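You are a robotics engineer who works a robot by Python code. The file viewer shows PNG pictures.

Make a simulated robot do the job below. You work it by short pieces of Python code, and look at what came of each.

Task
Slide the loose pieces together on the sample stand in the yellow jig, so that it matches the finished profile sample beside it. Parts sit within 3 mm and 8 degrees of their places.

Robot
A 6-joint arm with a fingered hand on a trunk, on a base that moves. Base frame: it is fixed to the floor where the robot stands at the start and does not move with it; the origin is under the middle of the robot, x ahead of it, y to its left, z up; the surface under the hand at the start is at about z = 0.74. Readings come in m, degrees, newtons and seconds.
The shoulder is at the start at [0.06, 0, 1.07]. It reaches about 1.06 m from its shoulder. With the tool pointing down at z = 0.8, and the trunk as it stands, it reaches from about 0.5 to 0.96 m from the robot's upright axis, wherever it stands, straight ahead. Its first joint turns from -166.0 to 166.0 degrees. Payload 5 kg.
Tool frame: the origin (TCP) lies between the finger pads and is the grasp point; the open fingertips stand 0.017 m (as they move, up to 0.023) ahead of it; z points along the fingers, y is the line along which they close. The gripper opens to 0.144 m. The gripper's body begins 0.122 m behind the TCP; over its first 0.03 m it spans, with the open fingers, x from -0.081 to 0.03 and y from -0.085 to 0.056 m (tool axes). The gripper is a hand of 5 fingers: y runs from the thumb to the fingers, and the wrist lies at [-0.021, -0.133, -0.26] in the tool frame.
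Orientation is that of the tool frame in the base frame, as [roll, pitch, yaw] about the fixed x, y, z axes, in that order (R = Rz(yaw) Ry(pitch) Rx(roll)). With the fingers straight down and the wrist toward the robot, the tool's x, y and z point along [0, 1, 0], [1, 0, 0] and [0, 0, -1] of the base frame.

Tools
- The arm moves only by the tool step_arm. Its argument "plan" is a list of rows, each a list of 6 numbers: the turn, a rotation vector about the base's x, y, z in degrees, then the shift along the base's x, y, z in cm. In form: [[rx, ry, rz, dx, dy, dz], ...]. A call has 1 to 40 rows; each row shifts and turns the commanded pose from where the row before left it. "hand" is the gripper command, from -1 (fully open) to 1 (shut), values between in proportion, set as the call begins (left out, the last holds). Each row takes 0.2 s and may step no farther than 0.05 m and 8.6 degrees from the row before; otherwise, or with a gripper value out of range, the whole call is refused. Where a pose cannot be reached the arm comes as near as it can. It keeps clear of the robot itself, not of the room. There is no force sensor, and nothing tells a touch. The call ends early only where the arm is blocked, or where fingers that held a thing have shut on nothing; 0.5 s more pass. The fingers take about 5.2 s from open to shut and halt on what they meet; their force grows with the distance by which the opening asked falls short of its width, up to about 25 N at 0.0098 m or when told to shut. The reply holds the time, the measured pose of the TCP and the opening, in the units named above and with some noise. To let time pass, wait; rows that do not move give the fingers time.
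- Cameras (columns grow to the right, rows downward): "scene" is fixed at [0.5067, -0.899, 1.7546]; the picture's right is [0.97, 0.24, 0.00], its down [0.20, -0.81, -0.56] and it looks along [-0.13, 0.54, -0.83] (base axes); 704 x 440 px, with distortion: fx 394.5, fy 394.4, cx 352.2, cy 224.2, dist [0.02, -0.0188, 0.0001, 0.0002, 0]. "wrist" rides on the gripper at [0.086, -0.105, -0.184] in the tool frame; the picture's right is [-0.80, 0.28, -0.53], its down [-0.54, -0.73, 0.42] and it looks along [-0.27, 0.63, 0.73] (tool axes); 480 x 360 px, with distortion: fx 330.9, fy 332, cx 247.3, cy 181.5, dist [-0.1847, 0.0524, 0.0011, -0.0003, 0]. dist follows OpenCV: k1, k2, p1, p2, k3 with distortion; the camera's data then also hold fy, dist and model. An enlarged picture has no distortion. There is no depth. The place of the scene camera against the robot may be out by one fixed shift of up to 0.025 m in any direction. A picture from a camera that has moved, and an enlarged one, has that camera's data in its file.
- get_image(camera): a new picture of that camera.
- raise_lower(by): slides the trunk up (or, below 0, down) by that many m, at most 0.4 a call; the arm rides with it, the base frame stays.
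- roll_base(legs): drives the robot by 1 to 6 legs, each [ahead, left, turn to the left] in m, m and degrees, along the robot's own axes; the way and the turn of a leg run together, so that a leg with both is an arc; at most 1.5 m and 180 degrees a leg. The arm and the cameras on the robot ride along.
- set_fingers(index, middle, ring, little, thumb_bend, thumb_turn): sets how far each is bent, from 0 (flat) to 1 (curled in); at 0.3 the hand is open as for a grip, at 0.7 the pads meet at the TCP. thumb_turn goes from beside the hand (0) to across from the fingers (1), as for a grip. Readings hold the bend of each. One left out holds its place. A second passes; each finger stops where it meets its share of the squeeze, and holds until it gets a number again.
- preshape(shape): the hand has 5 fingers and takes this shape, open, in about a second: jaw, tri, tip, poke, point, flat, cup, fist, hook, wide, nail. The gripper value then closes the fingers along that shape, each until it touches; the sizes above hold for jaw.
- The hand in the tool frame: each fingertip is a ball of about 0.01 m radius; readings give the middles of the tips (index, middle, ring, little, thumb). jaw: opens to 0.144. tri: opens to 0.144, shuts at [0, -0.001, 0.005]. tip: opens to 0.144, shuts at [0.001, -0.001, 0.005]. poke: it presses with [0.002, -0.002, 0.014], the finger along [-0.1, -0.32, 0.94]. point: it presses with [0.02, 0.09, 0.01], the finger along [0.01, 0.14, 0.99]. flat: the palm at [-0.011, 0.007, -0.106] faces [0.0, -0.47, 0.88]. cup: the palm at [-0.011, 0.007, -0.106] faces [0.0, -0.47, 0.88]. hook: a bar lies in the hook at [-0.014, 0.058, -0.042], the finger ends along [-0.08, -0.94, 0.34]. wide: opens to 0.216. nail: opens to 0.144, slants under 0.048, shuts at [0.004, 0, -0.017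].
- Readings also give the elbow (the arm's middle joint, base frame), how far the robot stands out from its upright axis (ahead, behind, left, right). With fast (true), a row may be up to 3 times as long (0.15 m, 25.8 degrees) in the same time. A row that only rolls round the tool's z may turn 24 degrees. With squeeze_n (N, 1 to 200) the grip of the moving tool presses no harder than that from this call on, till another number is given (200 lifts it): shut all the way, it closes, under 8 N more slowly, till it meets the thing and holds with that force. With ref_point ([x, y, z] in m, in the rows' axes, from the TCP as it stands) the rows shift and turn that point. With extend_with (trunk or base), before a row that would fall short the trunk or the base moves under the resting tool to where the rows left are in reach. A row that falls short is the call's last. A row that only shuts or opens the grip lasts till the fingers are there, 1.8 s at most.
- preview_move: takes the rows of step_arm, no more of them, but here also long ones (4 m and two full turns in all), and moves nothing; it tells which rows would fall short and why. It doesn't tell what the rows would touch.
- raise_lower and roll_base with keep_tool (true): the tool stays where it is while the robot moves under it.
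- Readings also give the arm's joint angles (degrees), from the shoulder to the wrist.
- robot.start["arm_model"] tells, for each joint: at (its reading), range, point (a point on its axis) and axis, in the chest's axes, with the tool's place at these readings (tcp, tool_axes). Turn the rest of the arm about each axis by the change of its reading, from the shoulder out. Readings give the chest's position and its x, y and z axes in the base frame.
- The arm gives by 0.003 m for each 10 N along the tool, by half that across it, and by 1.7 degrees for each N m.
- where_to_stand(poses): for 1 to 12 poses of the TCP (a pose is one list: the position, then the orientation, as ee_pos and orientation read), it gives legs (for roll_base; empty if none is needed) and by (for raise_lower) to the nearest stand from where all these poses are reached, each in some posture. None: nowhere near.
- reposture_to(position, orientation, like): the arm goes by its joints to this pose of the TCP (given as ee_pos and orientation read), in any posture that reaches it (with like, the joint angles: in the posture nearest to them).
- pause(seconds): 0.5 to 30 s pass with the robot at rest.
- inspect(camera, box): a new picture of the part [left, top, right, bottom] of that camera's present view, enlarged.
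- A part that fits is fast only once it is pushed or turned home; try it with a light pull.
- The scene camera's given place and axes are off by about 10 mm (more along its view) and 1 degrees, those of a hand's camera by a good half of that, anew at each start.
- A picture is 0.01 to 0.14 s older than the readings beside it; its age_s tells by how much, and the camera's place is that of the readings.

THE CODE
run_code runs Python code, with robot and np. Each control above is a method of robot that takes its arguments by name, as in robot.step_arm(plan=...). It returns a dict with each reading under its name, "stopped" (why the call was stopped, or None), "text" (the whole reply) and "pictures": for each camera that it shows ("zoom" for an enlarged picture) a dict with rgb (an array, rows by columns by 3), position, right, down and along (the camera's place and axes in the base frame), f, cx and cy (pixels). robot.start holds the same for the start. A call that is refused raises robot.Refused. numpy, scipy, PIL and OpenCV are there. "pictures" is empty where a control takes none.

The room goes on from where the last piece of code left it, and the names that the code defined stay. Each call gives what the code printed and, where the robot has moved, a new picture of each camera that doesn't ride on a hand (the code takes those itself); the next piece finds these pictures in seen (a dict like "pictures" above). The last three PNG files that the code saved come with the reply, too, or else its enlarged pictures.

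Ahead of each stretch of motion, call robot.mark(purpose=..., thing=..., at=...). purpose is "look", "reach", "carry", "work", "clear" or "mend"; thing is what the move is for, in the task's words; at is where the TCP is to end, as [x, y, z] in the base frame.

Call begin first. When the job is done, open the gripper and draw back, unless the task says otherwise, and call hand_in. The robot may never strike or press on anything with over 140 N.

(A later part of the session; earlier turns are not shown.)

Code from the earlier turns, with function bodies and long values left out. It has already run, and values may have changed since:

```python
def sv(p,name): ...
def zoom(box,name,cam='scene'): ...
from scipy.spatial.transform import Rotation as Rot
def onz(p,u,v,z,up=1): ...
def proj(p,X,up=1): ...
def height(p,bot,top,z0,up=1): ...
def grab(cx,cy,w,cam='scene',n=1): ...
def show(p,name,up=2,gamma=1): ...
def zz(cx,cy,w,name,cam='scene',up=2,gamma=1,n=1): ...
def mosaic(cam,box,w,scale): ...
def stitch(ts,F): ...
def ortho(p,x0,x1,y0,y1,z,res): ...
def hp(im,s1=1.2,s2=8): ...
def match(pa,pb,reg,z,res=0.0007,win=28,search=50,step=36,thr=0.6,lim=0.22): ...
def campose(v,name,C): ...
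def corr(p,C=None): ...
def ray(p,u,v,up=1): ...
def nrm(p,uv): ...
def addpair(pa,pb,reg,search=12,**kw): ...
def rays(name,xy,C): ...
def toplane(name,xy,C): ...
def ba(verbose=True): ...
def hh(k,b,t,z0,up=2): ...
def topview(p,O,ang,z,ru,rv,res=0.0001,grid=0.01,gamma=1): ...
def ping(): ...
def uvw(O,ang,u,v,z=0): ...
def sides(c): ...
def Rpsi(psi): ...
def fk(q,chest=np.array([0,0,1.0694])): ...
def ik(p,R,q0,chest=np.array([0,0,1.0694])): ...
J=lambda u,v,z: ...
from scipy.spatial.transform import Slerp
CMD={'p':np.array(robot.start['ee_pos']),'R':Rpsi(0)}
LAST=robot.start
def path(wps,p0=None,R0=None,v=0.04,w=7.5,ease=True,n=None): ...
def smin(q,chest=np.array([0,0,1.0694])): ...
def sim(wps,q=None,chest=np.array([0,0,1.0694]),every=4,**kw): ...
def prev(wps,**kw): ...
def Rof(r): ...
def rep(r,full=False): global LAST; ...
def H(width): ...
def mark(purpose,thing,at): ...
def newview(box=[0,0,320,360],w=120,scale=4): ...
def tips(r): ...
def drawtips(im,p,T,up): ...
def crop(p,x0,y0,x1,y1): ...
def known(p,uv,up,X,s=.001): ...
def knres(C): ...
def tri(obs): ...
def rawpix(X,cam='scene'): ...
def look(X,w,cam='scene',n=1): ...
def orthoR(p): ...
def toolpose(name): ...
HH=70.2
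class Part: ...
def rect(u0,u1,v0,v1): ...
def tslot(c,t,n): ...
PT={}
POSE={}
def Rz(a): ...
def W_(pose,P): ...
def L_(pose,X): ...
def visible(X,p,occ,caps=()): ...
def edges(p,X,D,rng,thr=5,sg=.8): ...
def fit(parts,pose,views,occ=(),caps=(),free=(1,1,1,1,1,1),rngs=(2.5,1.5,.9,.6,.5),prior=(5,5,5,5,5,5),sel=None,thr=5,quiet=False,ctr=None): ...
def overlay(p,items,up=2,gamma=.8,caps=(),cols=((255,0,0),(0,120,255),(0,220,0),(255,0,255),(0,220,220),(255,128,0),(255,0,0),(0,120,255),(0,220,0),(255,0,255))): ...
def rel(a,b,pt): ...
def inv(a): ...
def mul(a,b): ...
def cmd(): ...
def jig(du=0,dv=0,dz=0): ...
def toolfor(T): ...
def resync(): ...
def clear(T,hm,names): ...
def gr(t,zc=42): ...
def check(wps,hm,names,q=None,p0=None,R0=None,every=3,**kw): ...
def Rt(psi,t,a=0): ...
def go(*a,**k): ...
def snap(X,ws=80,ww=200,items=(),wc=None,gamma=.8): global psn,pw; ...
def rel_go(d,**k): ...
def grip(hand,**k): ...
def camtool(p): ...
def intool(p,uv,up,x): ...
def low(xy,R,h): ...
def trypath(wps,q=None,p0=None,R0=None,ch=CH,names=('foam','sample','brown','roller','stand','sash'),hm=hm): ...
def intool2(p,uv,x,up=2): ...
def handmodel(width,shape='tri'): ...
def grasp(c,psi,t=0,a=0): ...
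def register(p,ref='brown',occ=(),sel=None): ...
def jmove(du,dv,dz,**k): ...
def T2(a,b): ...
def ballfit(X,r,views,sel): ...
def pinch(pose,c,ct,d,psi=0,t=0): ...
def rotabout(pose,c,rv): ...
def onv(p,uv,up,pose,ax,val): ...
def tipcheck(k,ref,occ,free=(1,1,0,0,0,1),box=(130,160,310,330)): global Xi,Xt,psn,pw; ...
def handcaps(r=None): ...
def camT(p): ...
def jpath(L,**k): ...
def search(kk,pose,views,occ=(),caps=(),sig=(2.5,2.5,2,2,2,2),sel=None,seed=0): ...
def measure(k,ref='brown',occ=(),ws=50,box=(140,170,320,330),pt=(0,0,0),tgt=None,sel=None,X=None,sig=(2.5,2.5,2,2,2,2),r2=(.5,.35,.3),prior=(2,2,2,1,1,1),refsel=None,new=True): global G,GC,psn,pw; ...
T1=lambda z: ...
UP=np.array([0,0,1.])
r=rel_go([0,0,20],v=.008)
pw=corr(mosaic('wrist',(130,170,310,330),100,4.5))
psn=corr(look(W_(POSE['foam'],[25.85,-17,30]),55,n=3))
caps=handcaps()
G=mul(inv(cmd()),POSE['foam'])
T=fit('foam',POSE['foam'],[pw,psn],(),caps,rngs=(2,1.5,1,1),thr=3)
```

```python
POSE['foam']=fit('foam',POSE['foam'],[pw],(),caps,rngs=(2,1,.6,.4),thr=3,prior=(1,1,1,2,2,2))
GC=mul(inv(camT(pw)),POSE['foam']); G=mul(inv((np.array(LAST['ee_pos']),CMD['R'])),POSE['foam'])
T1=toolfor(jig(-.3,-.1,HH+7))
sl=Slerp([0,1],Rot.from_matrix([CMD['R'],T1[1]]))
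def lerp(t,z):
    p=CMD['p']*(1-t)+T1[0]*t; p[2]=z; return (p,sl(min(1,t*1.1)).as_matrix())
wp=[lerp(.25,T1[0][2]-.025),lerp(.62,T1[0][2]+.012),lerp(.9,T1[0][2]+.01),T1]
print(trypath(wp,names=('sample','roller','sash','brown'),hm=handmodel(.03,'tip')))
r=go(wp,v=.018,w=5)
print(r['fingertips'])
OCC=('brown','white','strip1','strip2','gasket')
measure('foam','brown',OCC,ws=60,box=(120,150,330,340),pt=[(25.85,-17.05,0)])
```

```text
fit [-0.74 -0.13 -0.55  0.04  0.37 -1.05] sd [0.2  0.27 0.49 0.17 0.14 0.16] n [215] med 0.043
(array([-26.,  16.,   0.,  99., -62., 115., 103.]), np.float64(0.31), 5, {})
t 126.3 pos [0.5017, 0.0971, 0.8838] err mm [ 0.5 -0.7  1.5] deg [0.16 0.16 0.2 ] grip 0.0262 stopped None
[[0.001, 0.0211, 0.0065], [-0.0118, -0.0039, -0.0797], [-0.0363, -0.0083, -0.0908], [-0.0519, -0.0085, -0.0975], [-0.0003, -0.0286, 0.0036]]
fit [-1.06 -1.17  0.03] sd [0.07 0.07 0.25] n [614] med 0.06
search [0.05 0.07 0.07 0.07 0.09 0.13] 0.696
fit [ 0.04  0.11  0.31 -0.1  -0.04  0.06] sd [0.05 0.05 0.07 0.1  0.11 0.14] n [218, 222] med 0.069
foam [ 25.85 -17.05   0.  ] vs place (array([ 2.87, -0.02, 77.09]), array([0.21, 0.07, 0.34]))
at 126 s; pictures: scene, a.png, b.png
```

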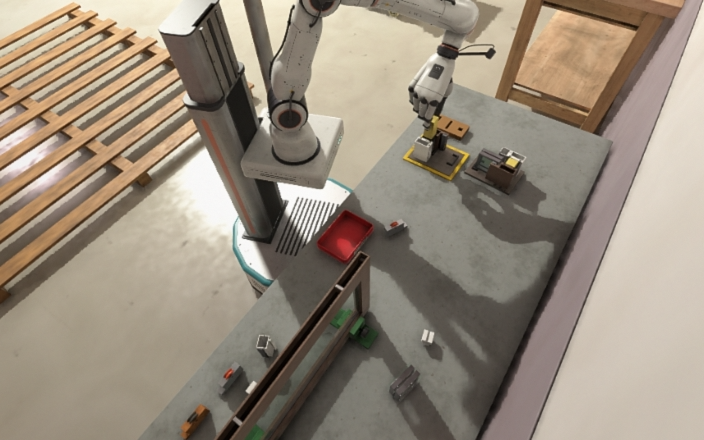

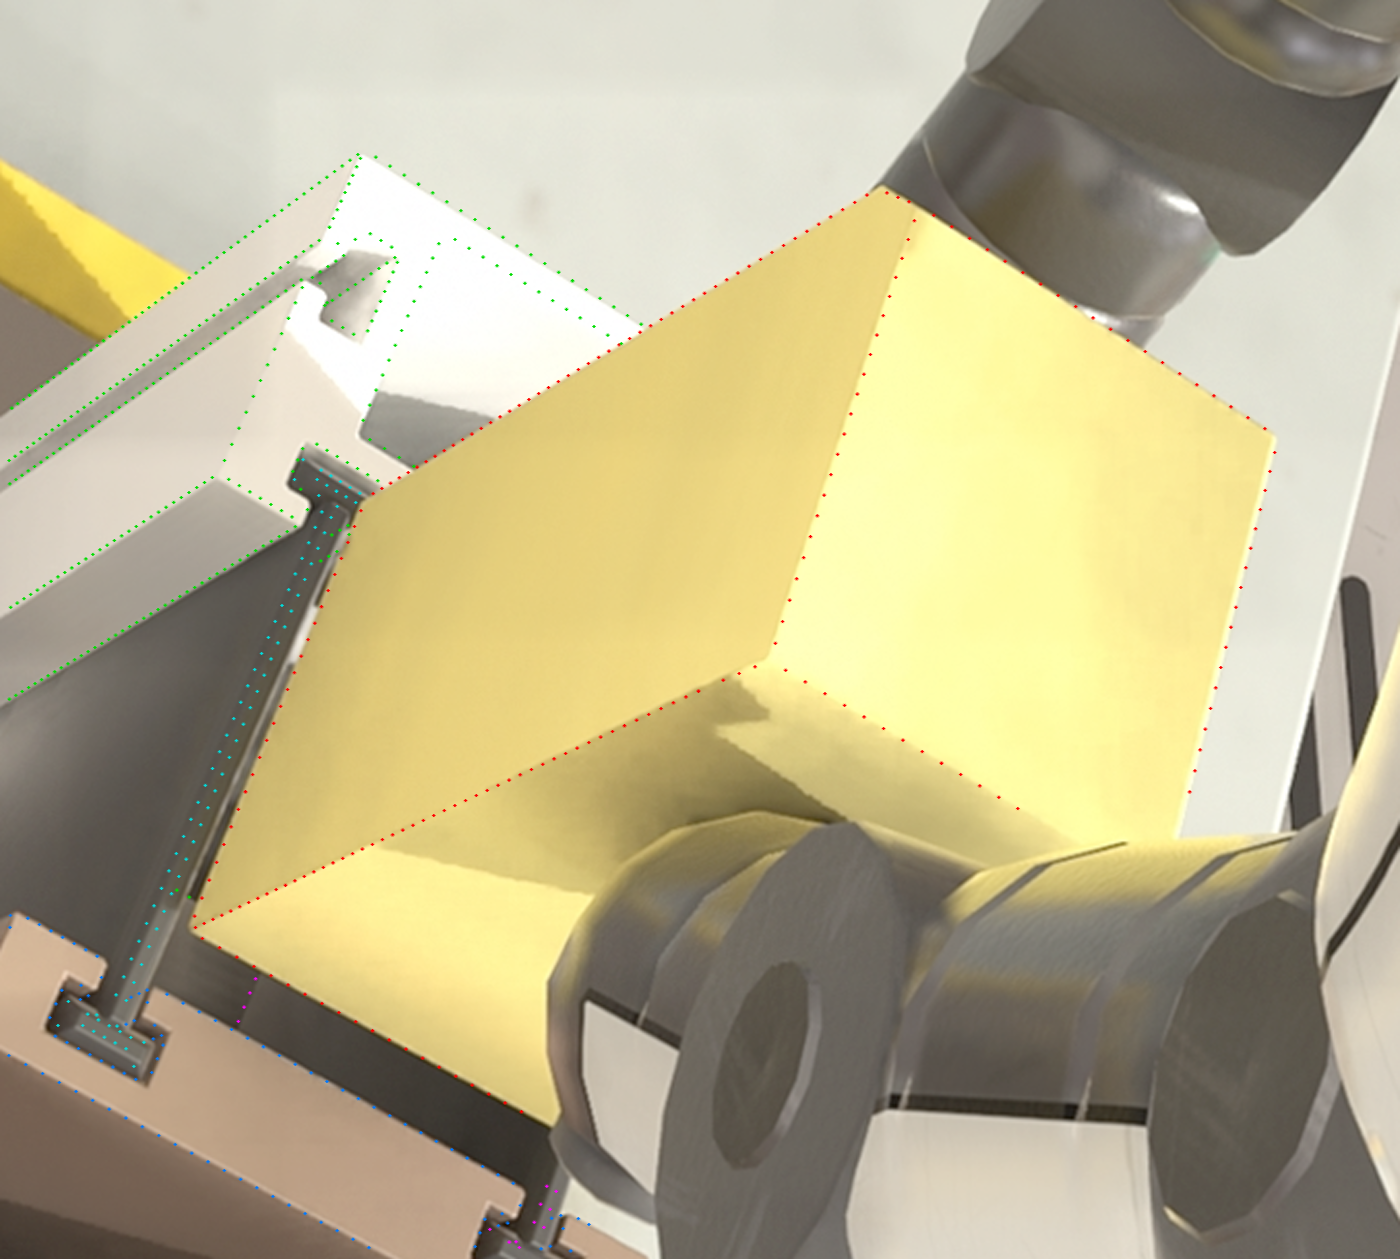

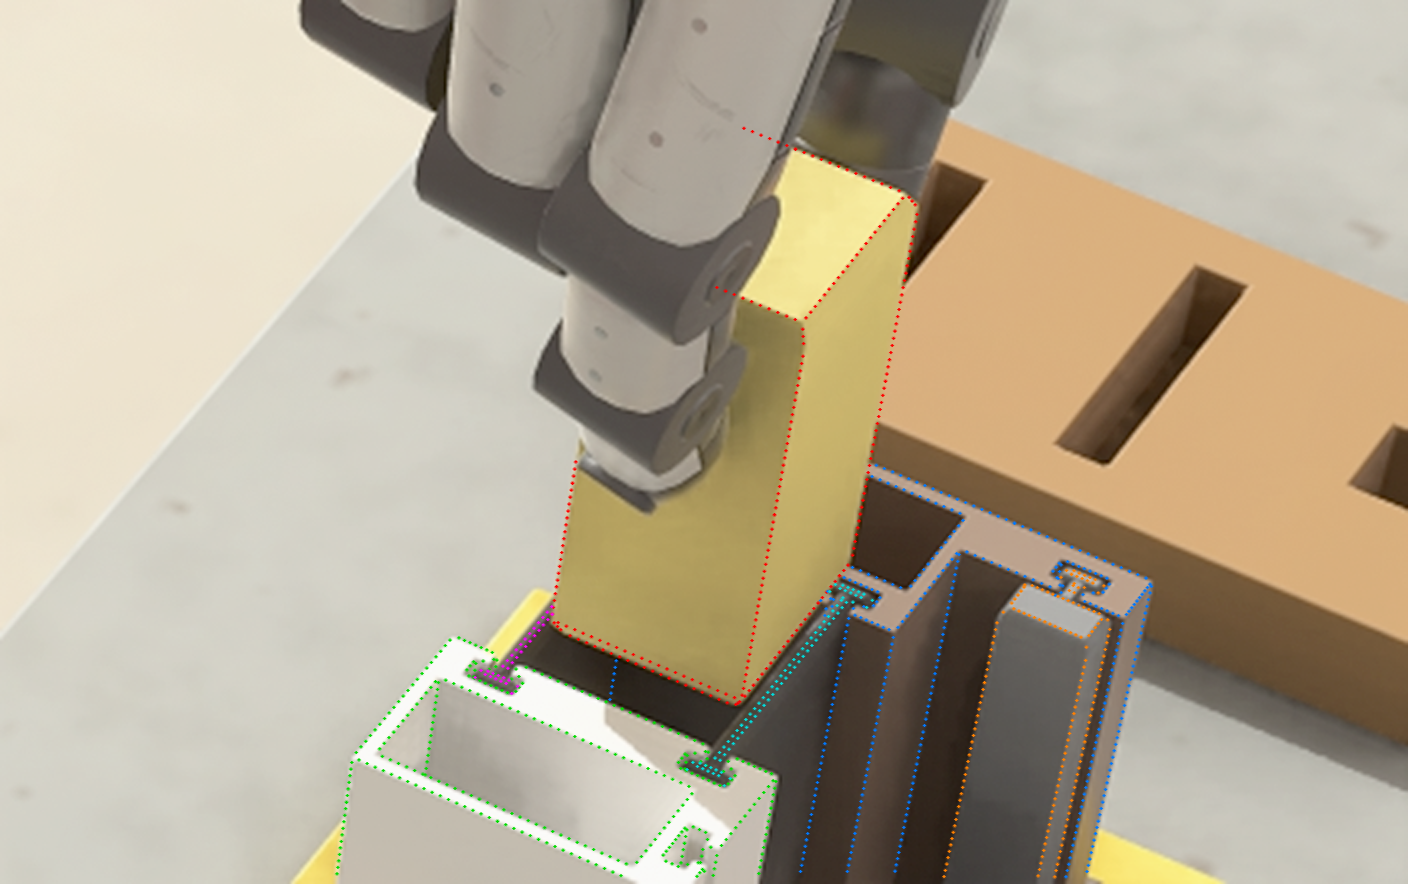

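```python
POSE['strip1']=jig(-.5,-.1); POSE['strip2']=jig(33.35,0)
T=toolfor(jig(-.4,-.05,HH+1))
r=go([(T[0]+UP*.003,T[1]),(T[0],None)],v=.004)
measure('foam','brown',OCC,ws=60,box=(120,150,330,340),pt=[(25.85,-17.05,0)])
```

```text
t 127.0 pos [0.4984, 0.0995, 0.8757] err mm [ 0.2  0.3 -0.7] deg [-0.32  0.    0.14] grip 0.0262 stopped None
fit [2.09 0.74 5.04] sd [0.1  0.11 0.32] n [255] med 0.108
search [ 2.57  3.56  4.73  0.36 -0.03 -0.86] 0.589
fit [ 0.12 -0.28 -0.21 -0.21 -0.14  0.66] sd [0.05 0.1  0.1  0.16 0.11 0.19] n [151, 225] med 0.116
foam [ 25.85 -17.05   0.  ] vs place (array([-0.19, -0.36, 70.19]), array([-0.33, -0.43, -0.33]))
at 127 s; pictures: scene, a.png, b.png
```

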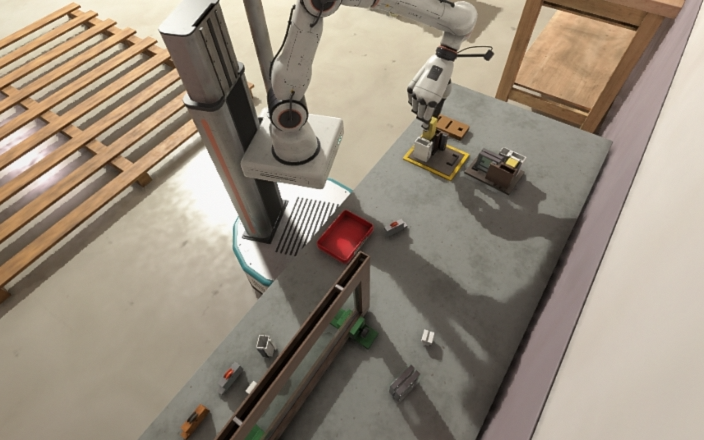

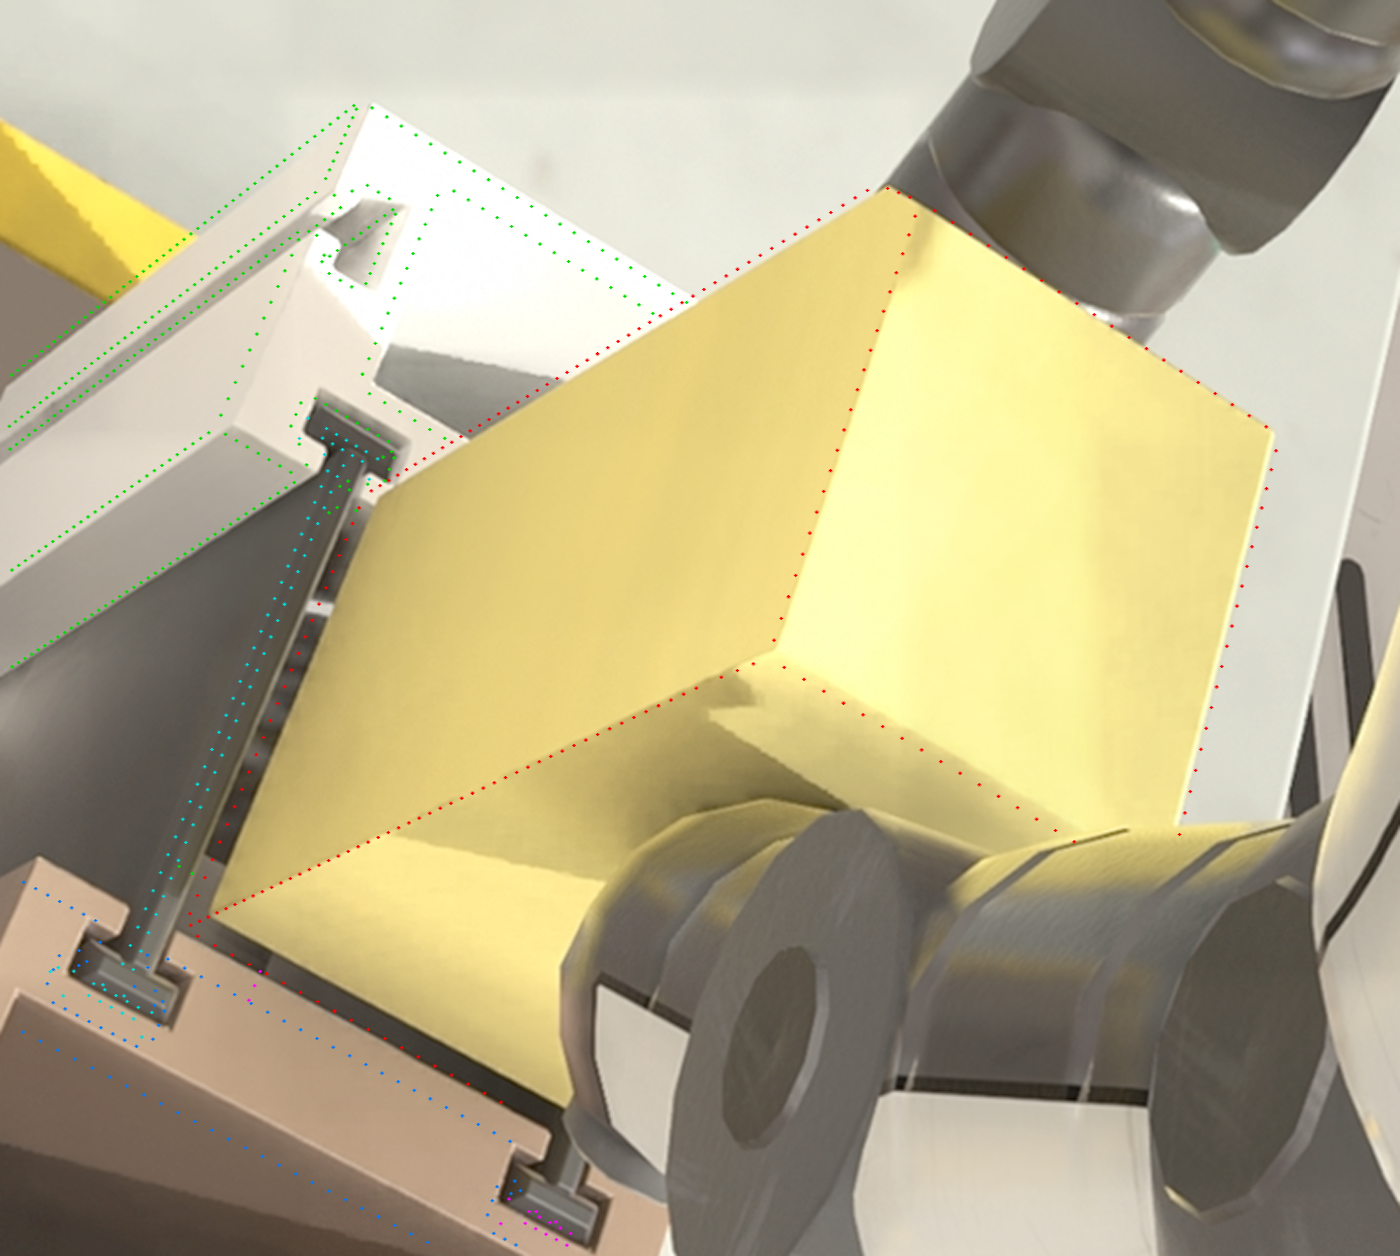

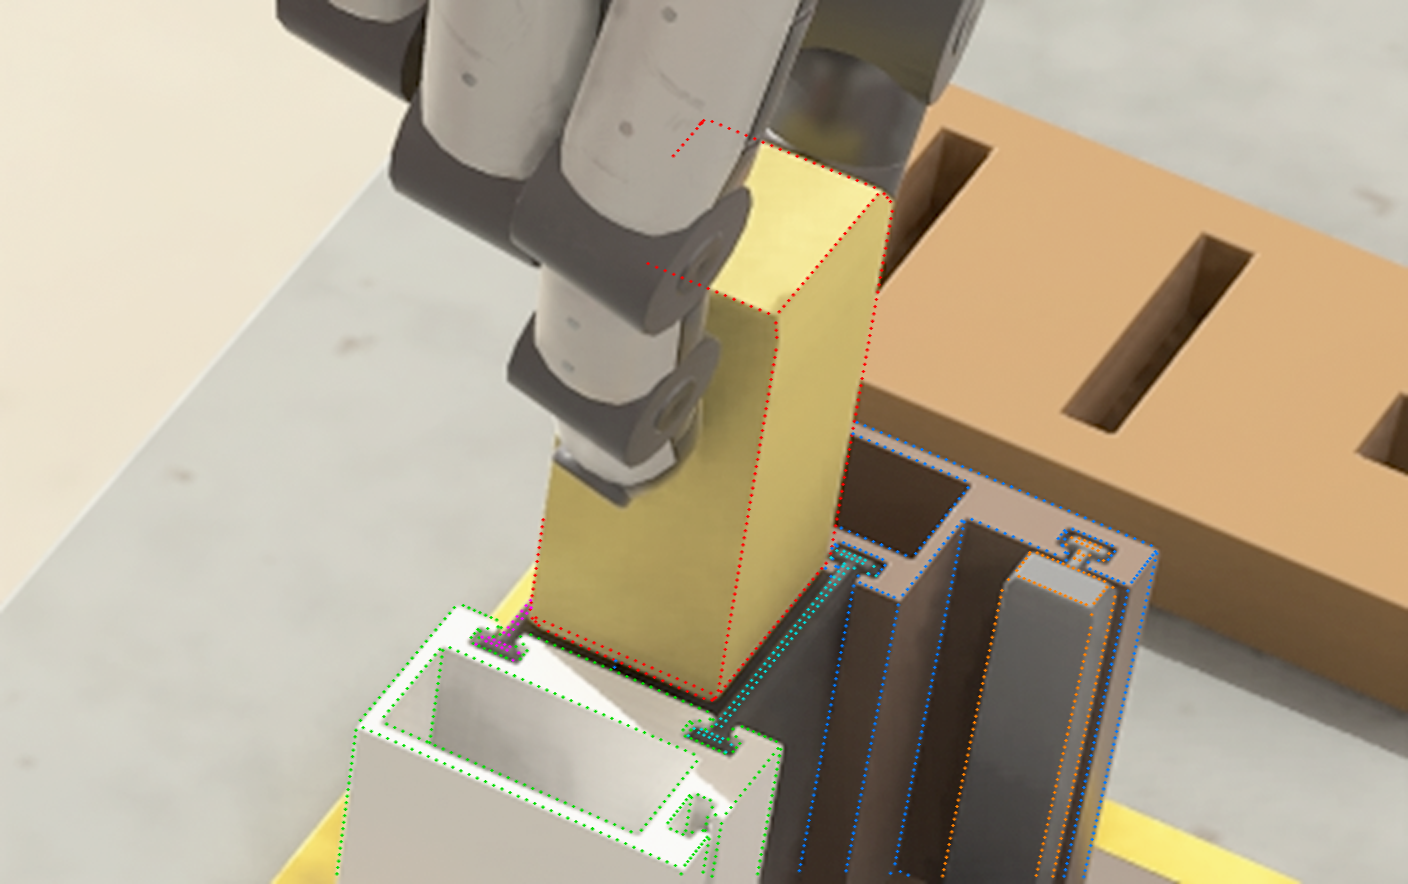

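```python
def register(p,ref='brown',occ=(),sel=None):
    q=dict(p); k=ref.split()[0]; B=search(k,POSE[k],[p],occ,handcaps(),(1.8,1.8,1.2,1e-3,1e-3,1e-3),sel)
    B=fit(ref,(B[0],POSE[k][1]),[p],occ,handcaps(),free=(1,1,1,0,0,0),prior=(.7,)*6,sel=sel,rngs=(.8,.6,.4)); q['position']=p['position']-(B[0]-POSE[k][0]); q['shift']=POSE[k][0]-B[0]; print('shift',(q['shift']*1e3).round(1)); return q
GC=None
measure('foam','brown',OCC,ws=60,box=(120,150,330,340),pt=[(25.85,-17.05,0)])
```

```text
search [-0.31 -2.99  0.15  0.   -0.    0.  ] 0.655
fit [-0.07 -0.07 -0.19] sd [0.06 0.06 0.21] n [552] med 0.037
shift [1.4 2.7 0. ]
search [-0.46  0.05 -0.41  0.04  0.21  0.33] 0.692
fit [ 0.11  0.18  0.34 -0.02 -0.   -0.07] sd [0.06 0.08 0.09 0.12 0.1  0.14] n [223, 236] med 0.076
foam [ 25.85 -17.05   0.  ] vs place (array([-0.65, -0.12, 70.11]), array([-0.31, -0.22, -0.07]))
at 127 s; pictures: a.png, b.png
```

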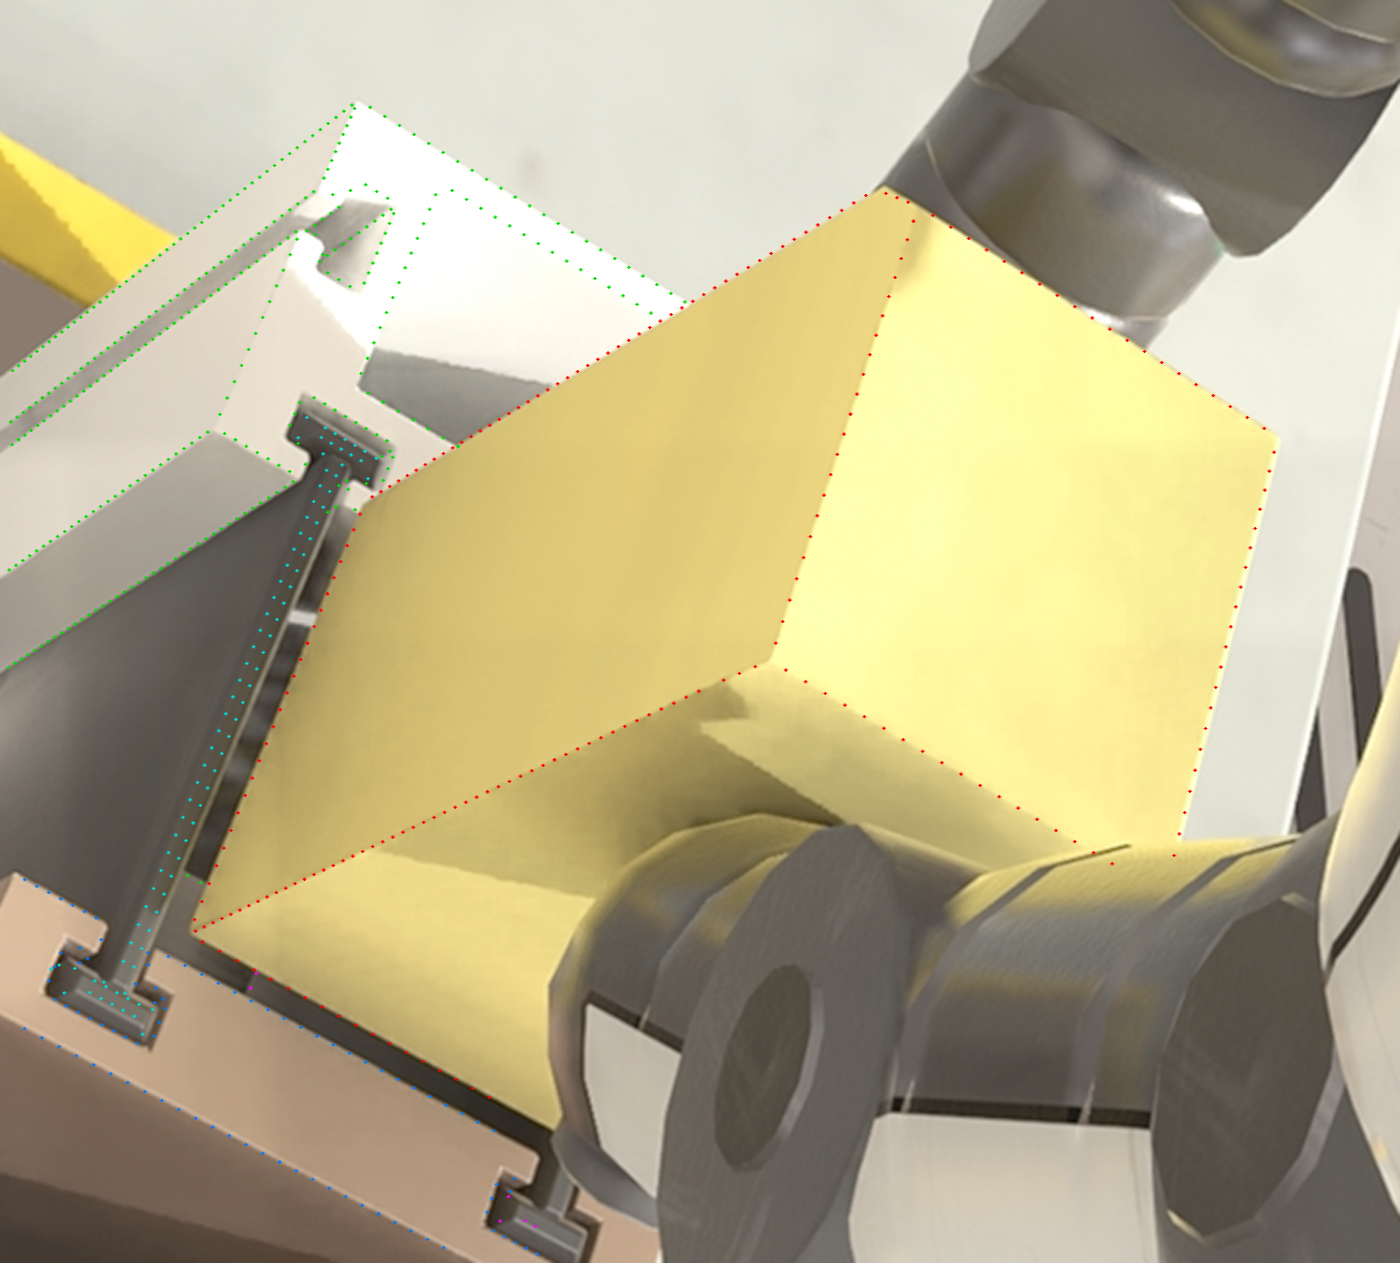

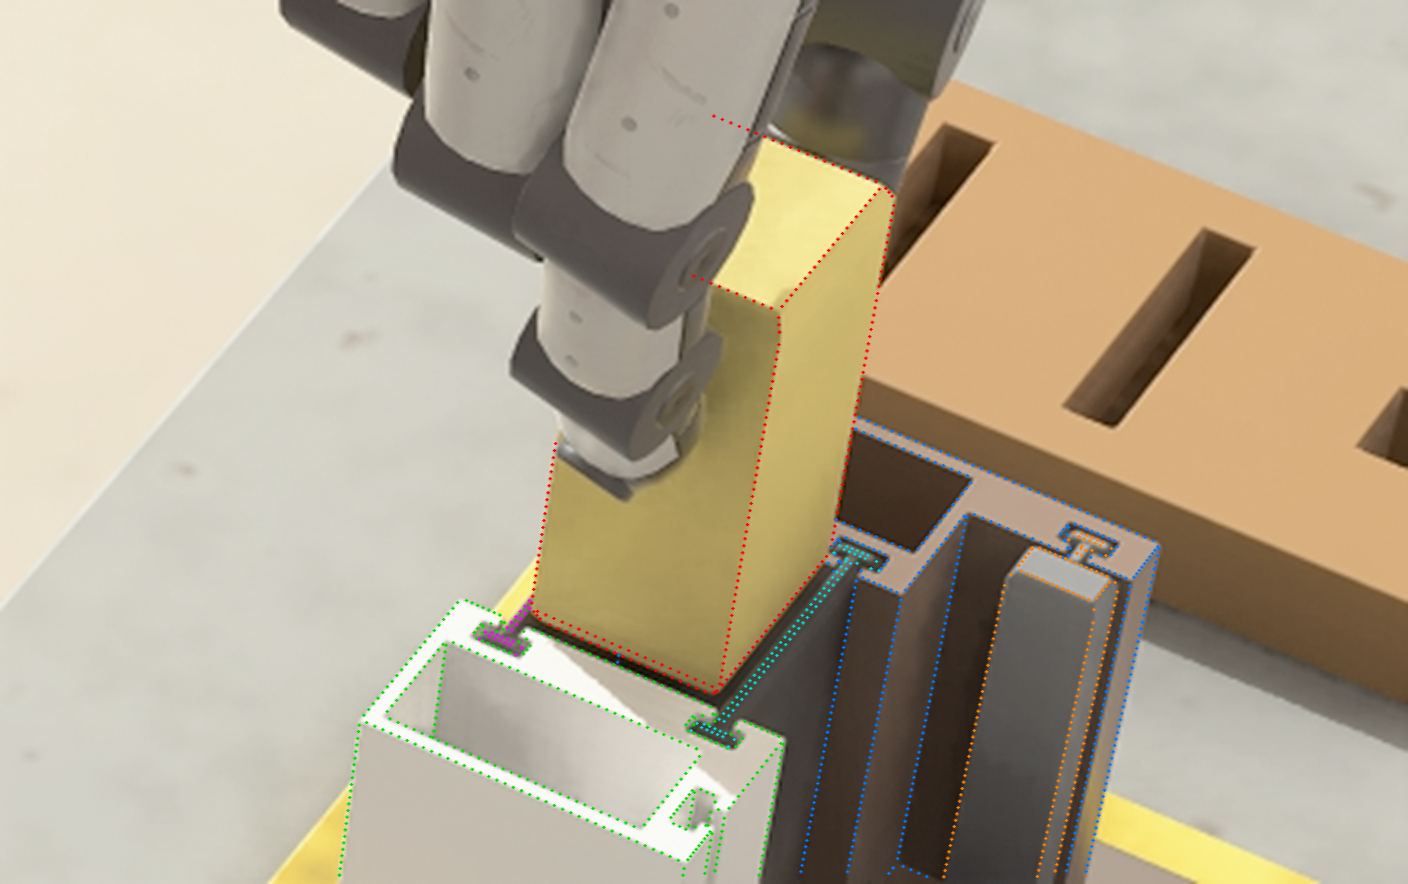

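```python
r=jpath([(.15,0,-8),(.15,0,-36)],v=.005)
print(r['fingertips'])
measure('foam','brown',OCC,ws=60,box=(120,150,330,340),pt=[(25.85,-17.05,0),(25.85,-17.05,HH)])
```

```text
t 128.9 pos [0.4998, 0.1002, 0.8406] err mm [1.5 1.  0.2] deg [-0.25  0.19  0.14] grip 0.0262 stopped None
[[0.001, 0.0211, 0.0065], [-0.0118, -0.0039, -0.0797], [-0.0363, -0.0083, -0.0908], [-0.0519, -0.0085, -0.0975], [-0.0003, -0.0286, 0.0036]]
search [-1.21 -1.49  0.28  0.    0.    0.  ] 0.636
fit [-0.03 -0.    0.03] sd [0.07 0.07 0.21] n [471] med 0.036
shift [ 1.7  1.  -0.3]
search [-0.13 -0.04  0.34 -0.28  0.38 -0.16] 0.693
fit [ 0.13 -0.01 -0.21  0.1  -0.33  0.14] sd [0.11 0.14 0.08 0.22 0.18 0.16] n [134, 102] med 0.046
foam [ 25.85 -17.05   0.  ] vs place (array([-0.84, -0.4 , 33.49]), array([-0.37, -0.04, -0.12]))
foam [ 25.85 -17.05  70.2 ] vs place (array([-0.89,  0.05, 33.48]), array([-0.37, -0.04, -0.12]))
at 129 s; pictures: scene, a.png, b.png
```

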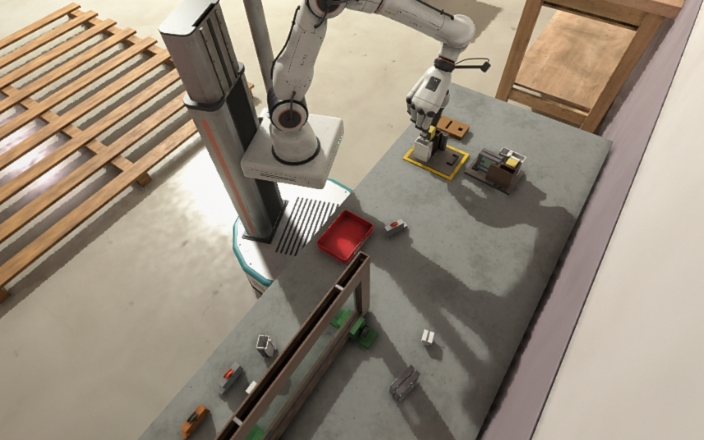

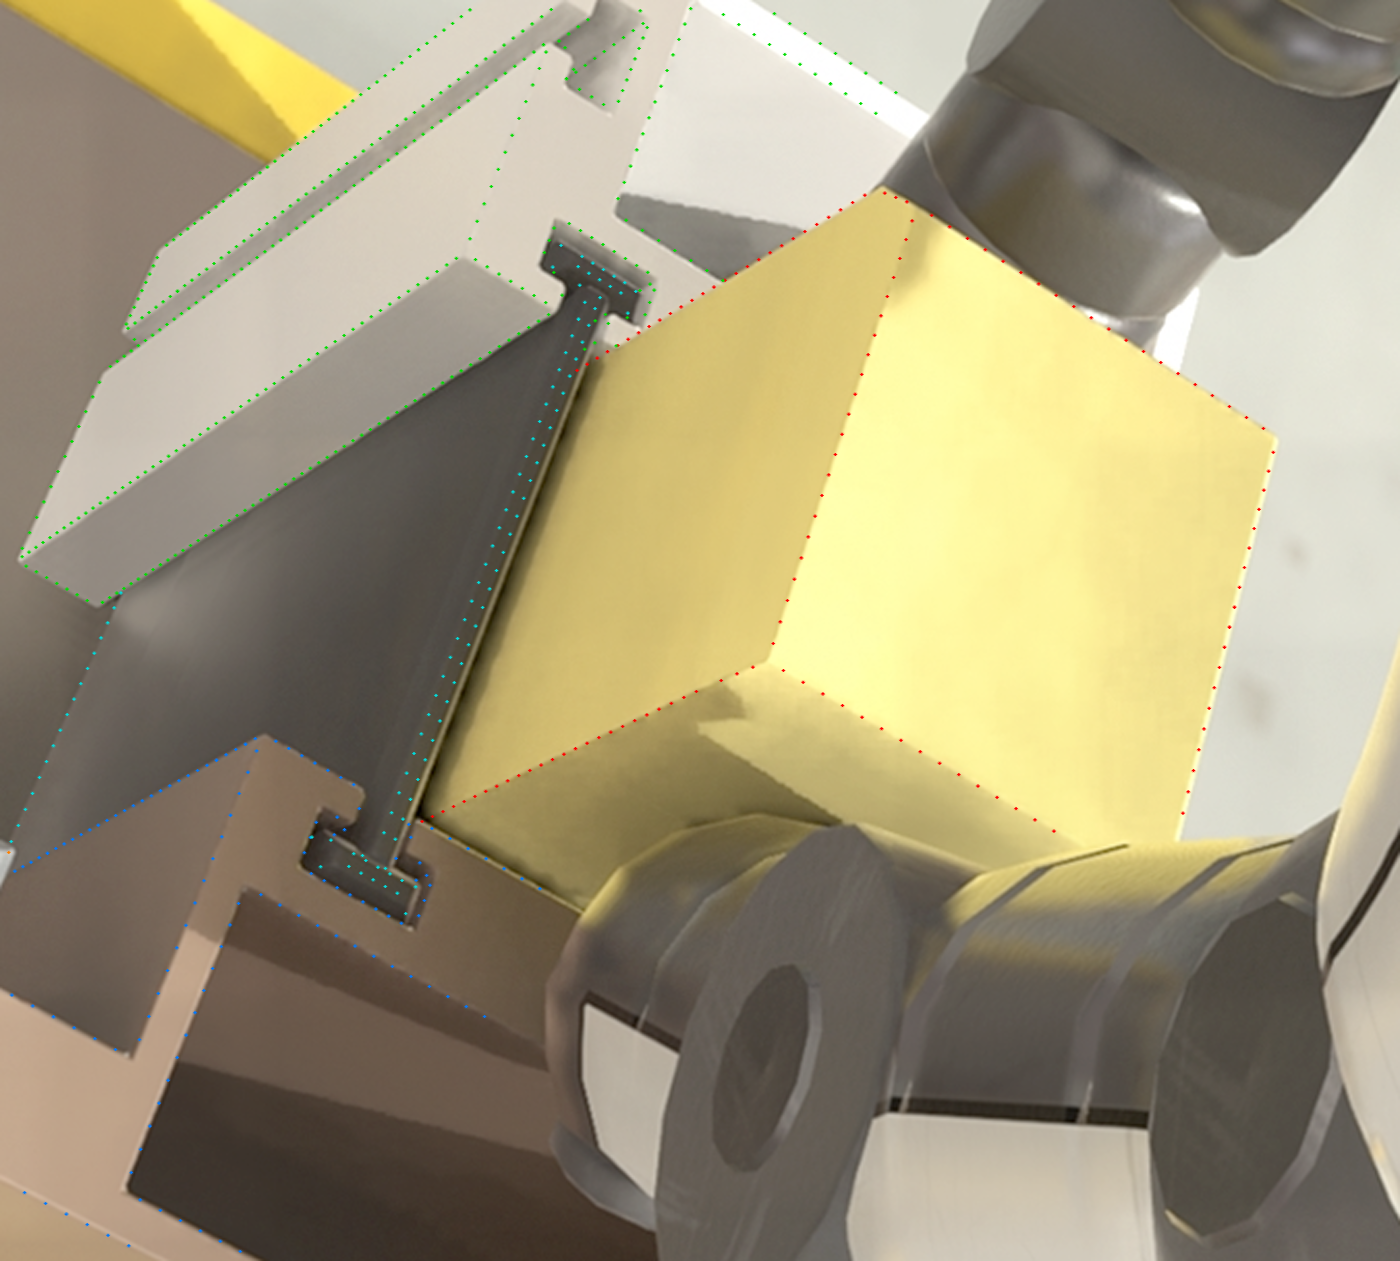

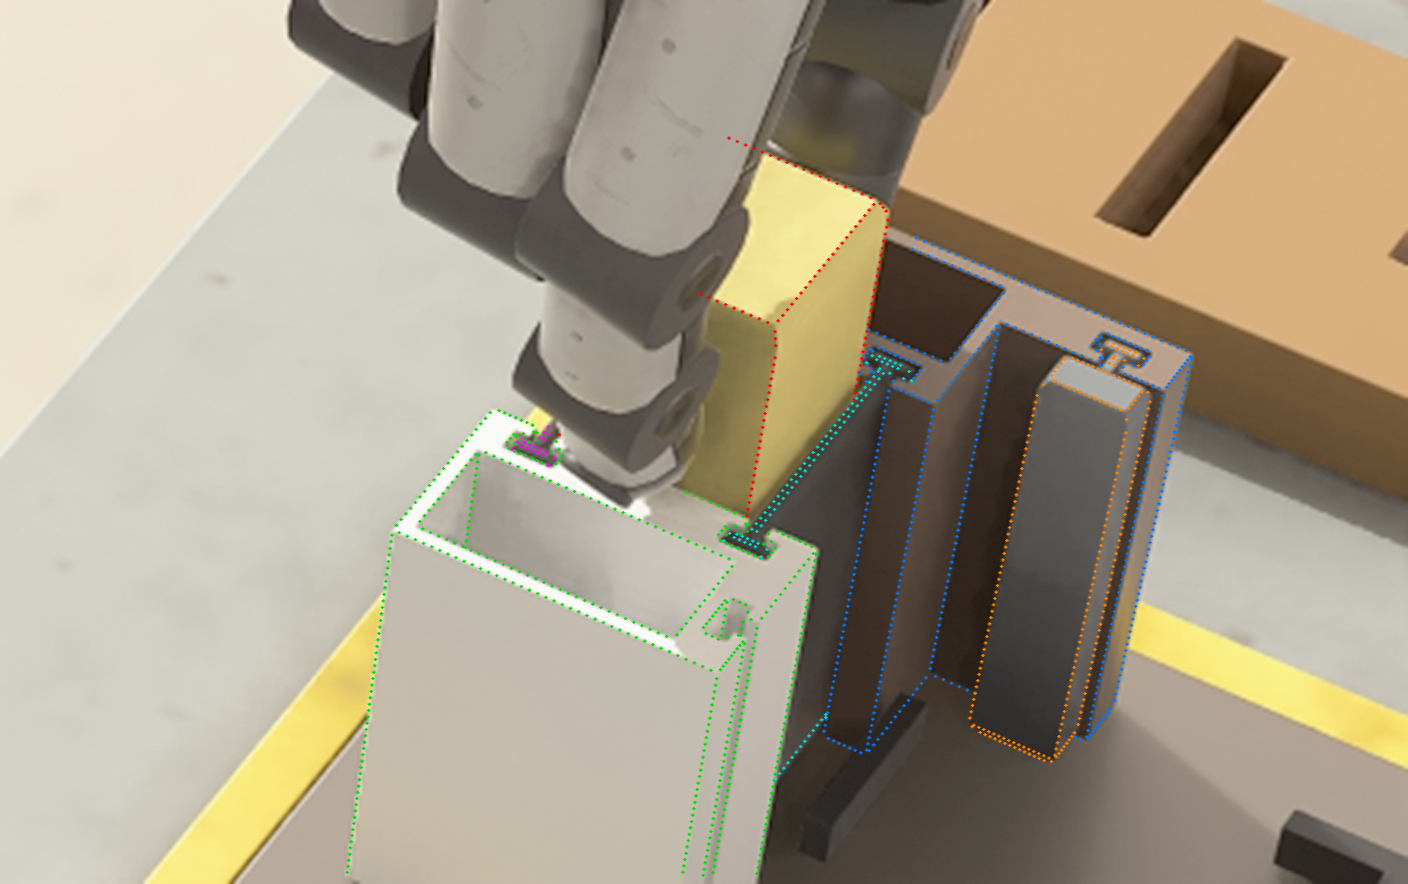

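```python
mark('clear','foam core',CMD['p']+UP*.03)
r=grip(H(.046))
POSE['foam']=jig(-.6,-.1)
snap(W_(jig(),[30,-17,70]),60,200,['foam',*OCC])
```

```text
t 130.6 pos [0.5, 0.1001, 0.841] err mm [1.7 0.9 0.6] deg [-0.15  0.15  0.14] grip 0.0439 stopped None
[[0.0011, 0.033, 0.0061], [-0.012, -0.0051, -0.0666], [-0.0351, -0.0115, -0.0806], [-0.0511, -0.0103, -0.0887], [0.0002, -0.0338, 0.005]] [0.56, 0.93, 0.96, 0.97, 0.58, 1.0]
at 131 s; pictures: scene, a.png, b.png
```

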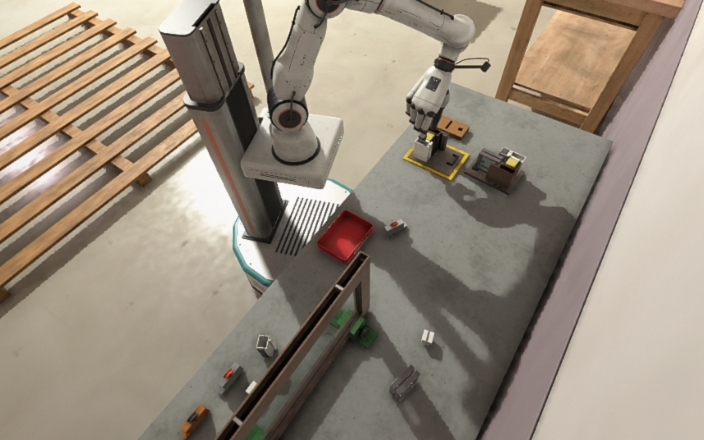

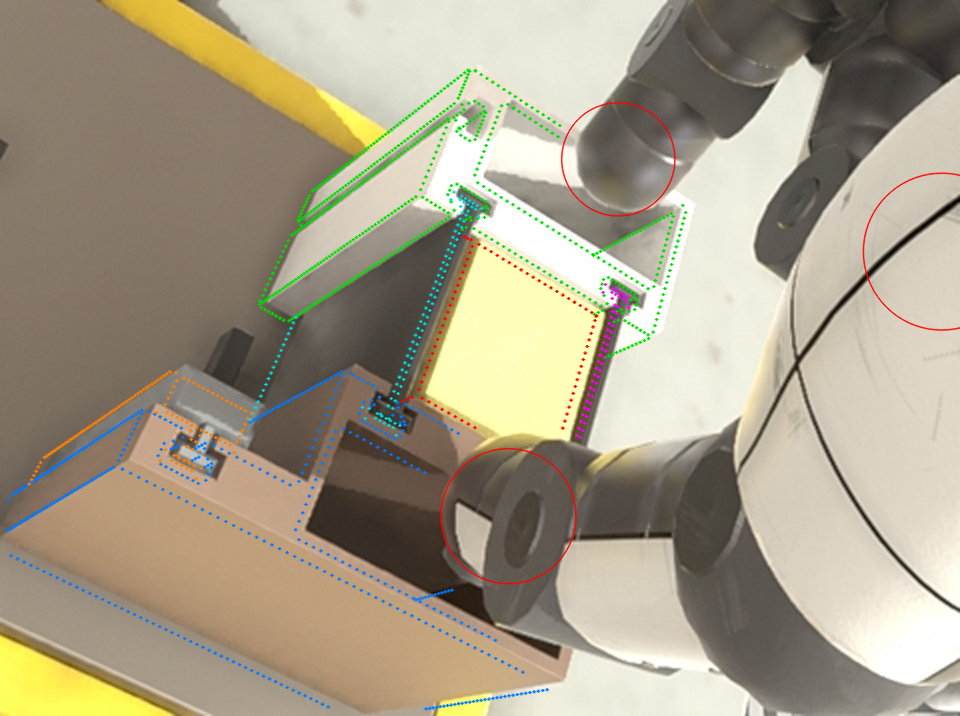

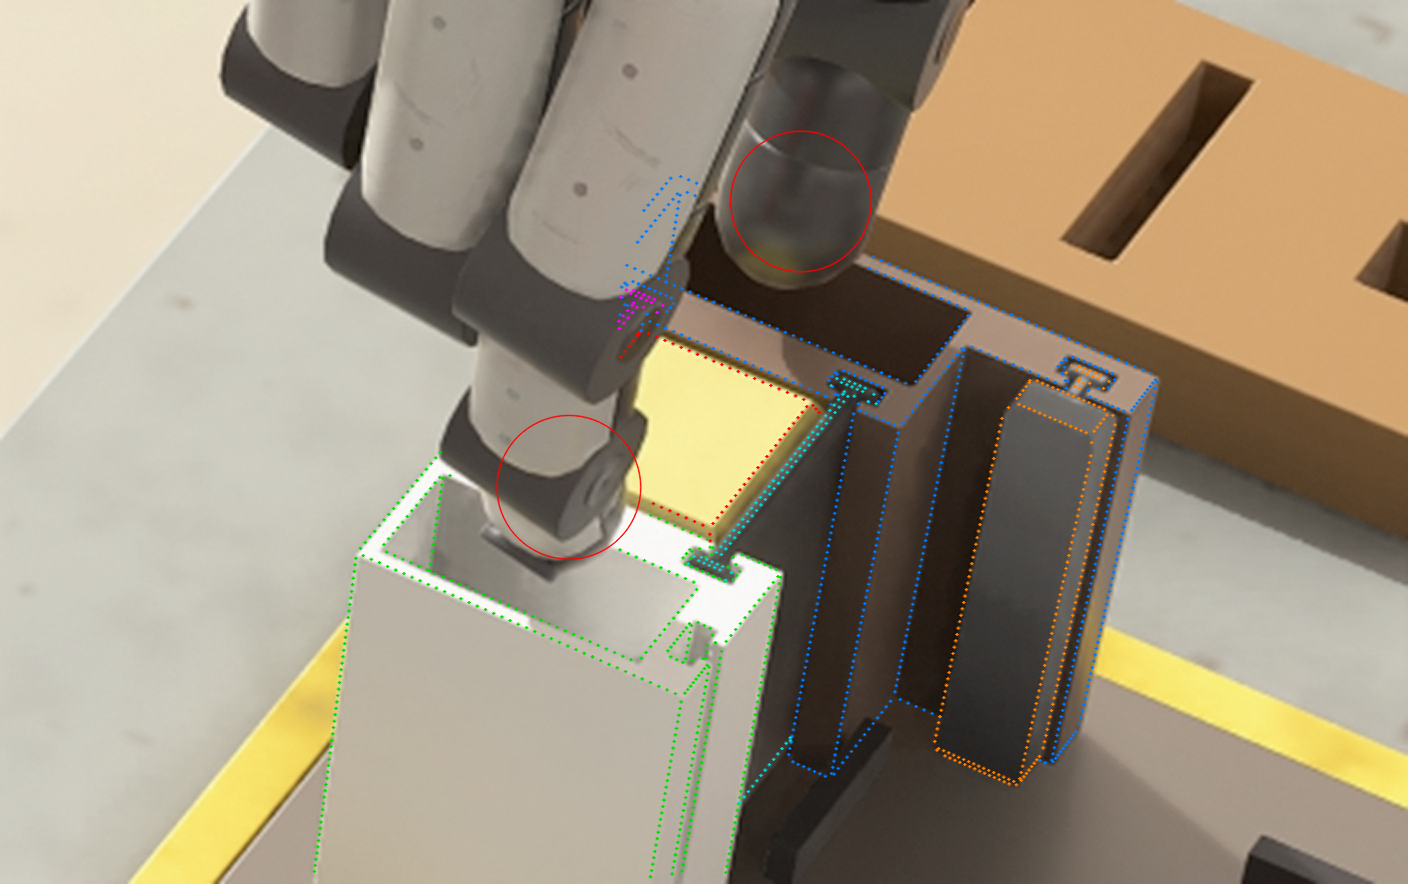

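```python
pg=corr(look([.56,-.68,.775],75,n=5)); show(pg,'a.png',2,.7)
psg=corr(look(W_(POSE['sample'],[0,0,0])*0+np.array([.69,.055,.785]),62,n=5)); show(psg,'b.png',2,.7)
print(POSE['sample'],np.array(PT['sample'].E).reshape(-1,3).min(0),np.array(PT['sample'].E).reshape(-1,3).max(0))
print(POSE['stand'],np.unique(np.array(PT['stand'].E).reshape(-1,3),axis=0))
print(POSE['sash'],np.unique(np.array(PT['sash'].E).reshape(-1,3),axis=0))
p=robot.get_image(camera='wrist')['pictures']['wrist']; show(p,'c.png',2)
```

```text
(array([0.7891, 0.0119, 0.7481]), array([[-0.9122, -0.4098,  0.    ],
       [ 0.4098, -0.9122,  0.    ],
       [ 0.    ,  0.    ,  1.    ]])) [  0. -63.  -8.] [128.   29.   70.2]
(array([0.4837, 0.1261, 0.7483]), array([[ 0.9346,  0.3557,  0.    ],
       [-0.3557,  0.9346,  0.    ],
       [ 0.    ,  0.    ,  1.    ]])) [[  2.9 -60.    0. ]
 [  2.9 -60.    9. ]
 [  2.9 -43.    0. ]
 [  2.9 -43.    9. ]
 [  5.3 -57.6  15. ]
 [  5.3 -45.4  15. ]
 [ 40.5 -57.6  15. ]
 [ 40.5 -45.4  15. ]
 [ 42.9 -60.    0. ]
 [ 42.9 -60.    9. ]
 [ 42.9 -43.    0. ]
 [ 42.9 -43.    9. ]
 [ 52.8 -22.6   0. ]
 [ 52.8 -22.6   7. ]
 [ 52.8   7.    0. ]
 [ 52.8   7.    7. ]
 [ 57.3 -22.6   0. ]
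 [ 57.3 -22.6   7. ]
 [ 57.3   7.    0. ]
 [ 57.3   7.    7. ]
 [112.  -32.8   0. ]
 [112.  -32.8   7. ]
 [112.  -28.4   0. ]
 [112.  -28.4   7. ]
 [112.   12.4   0. ]
 [112.   12.4   7. ]
 [112.   16.8   0. ]
 [112.   16.8   7. ]
 [129.  -28.4   0. ]
 [129.  -28.4   7. ]
 [129.   12.4   0. ]
 [129.   12.4   7. ]
 [133.5 -32.8   0. ]
 [133.5 -32.8   7. ]
 [133.5  16.8   0. ]
 [133.5  16.8   7. ]]
(array([ 0.4348, -0.5088,  0.7396]), array([[ 0.9342,  0.3567,  0.    ],
       [-0.3567,  0.9342, -0.    ],
       [-0.    ,  0.    ,  1.    ]])) [[ -36 -650    0]
 [ -36 -650  300]
 [ -36    0    0]
 [ -36    0  300]
 [   0 -650    0]
 [   0 -650  300]
 [   0    0    0]
 [   0    0  300]]
at 131 s; pictures: a.png, b.png, c.png
```

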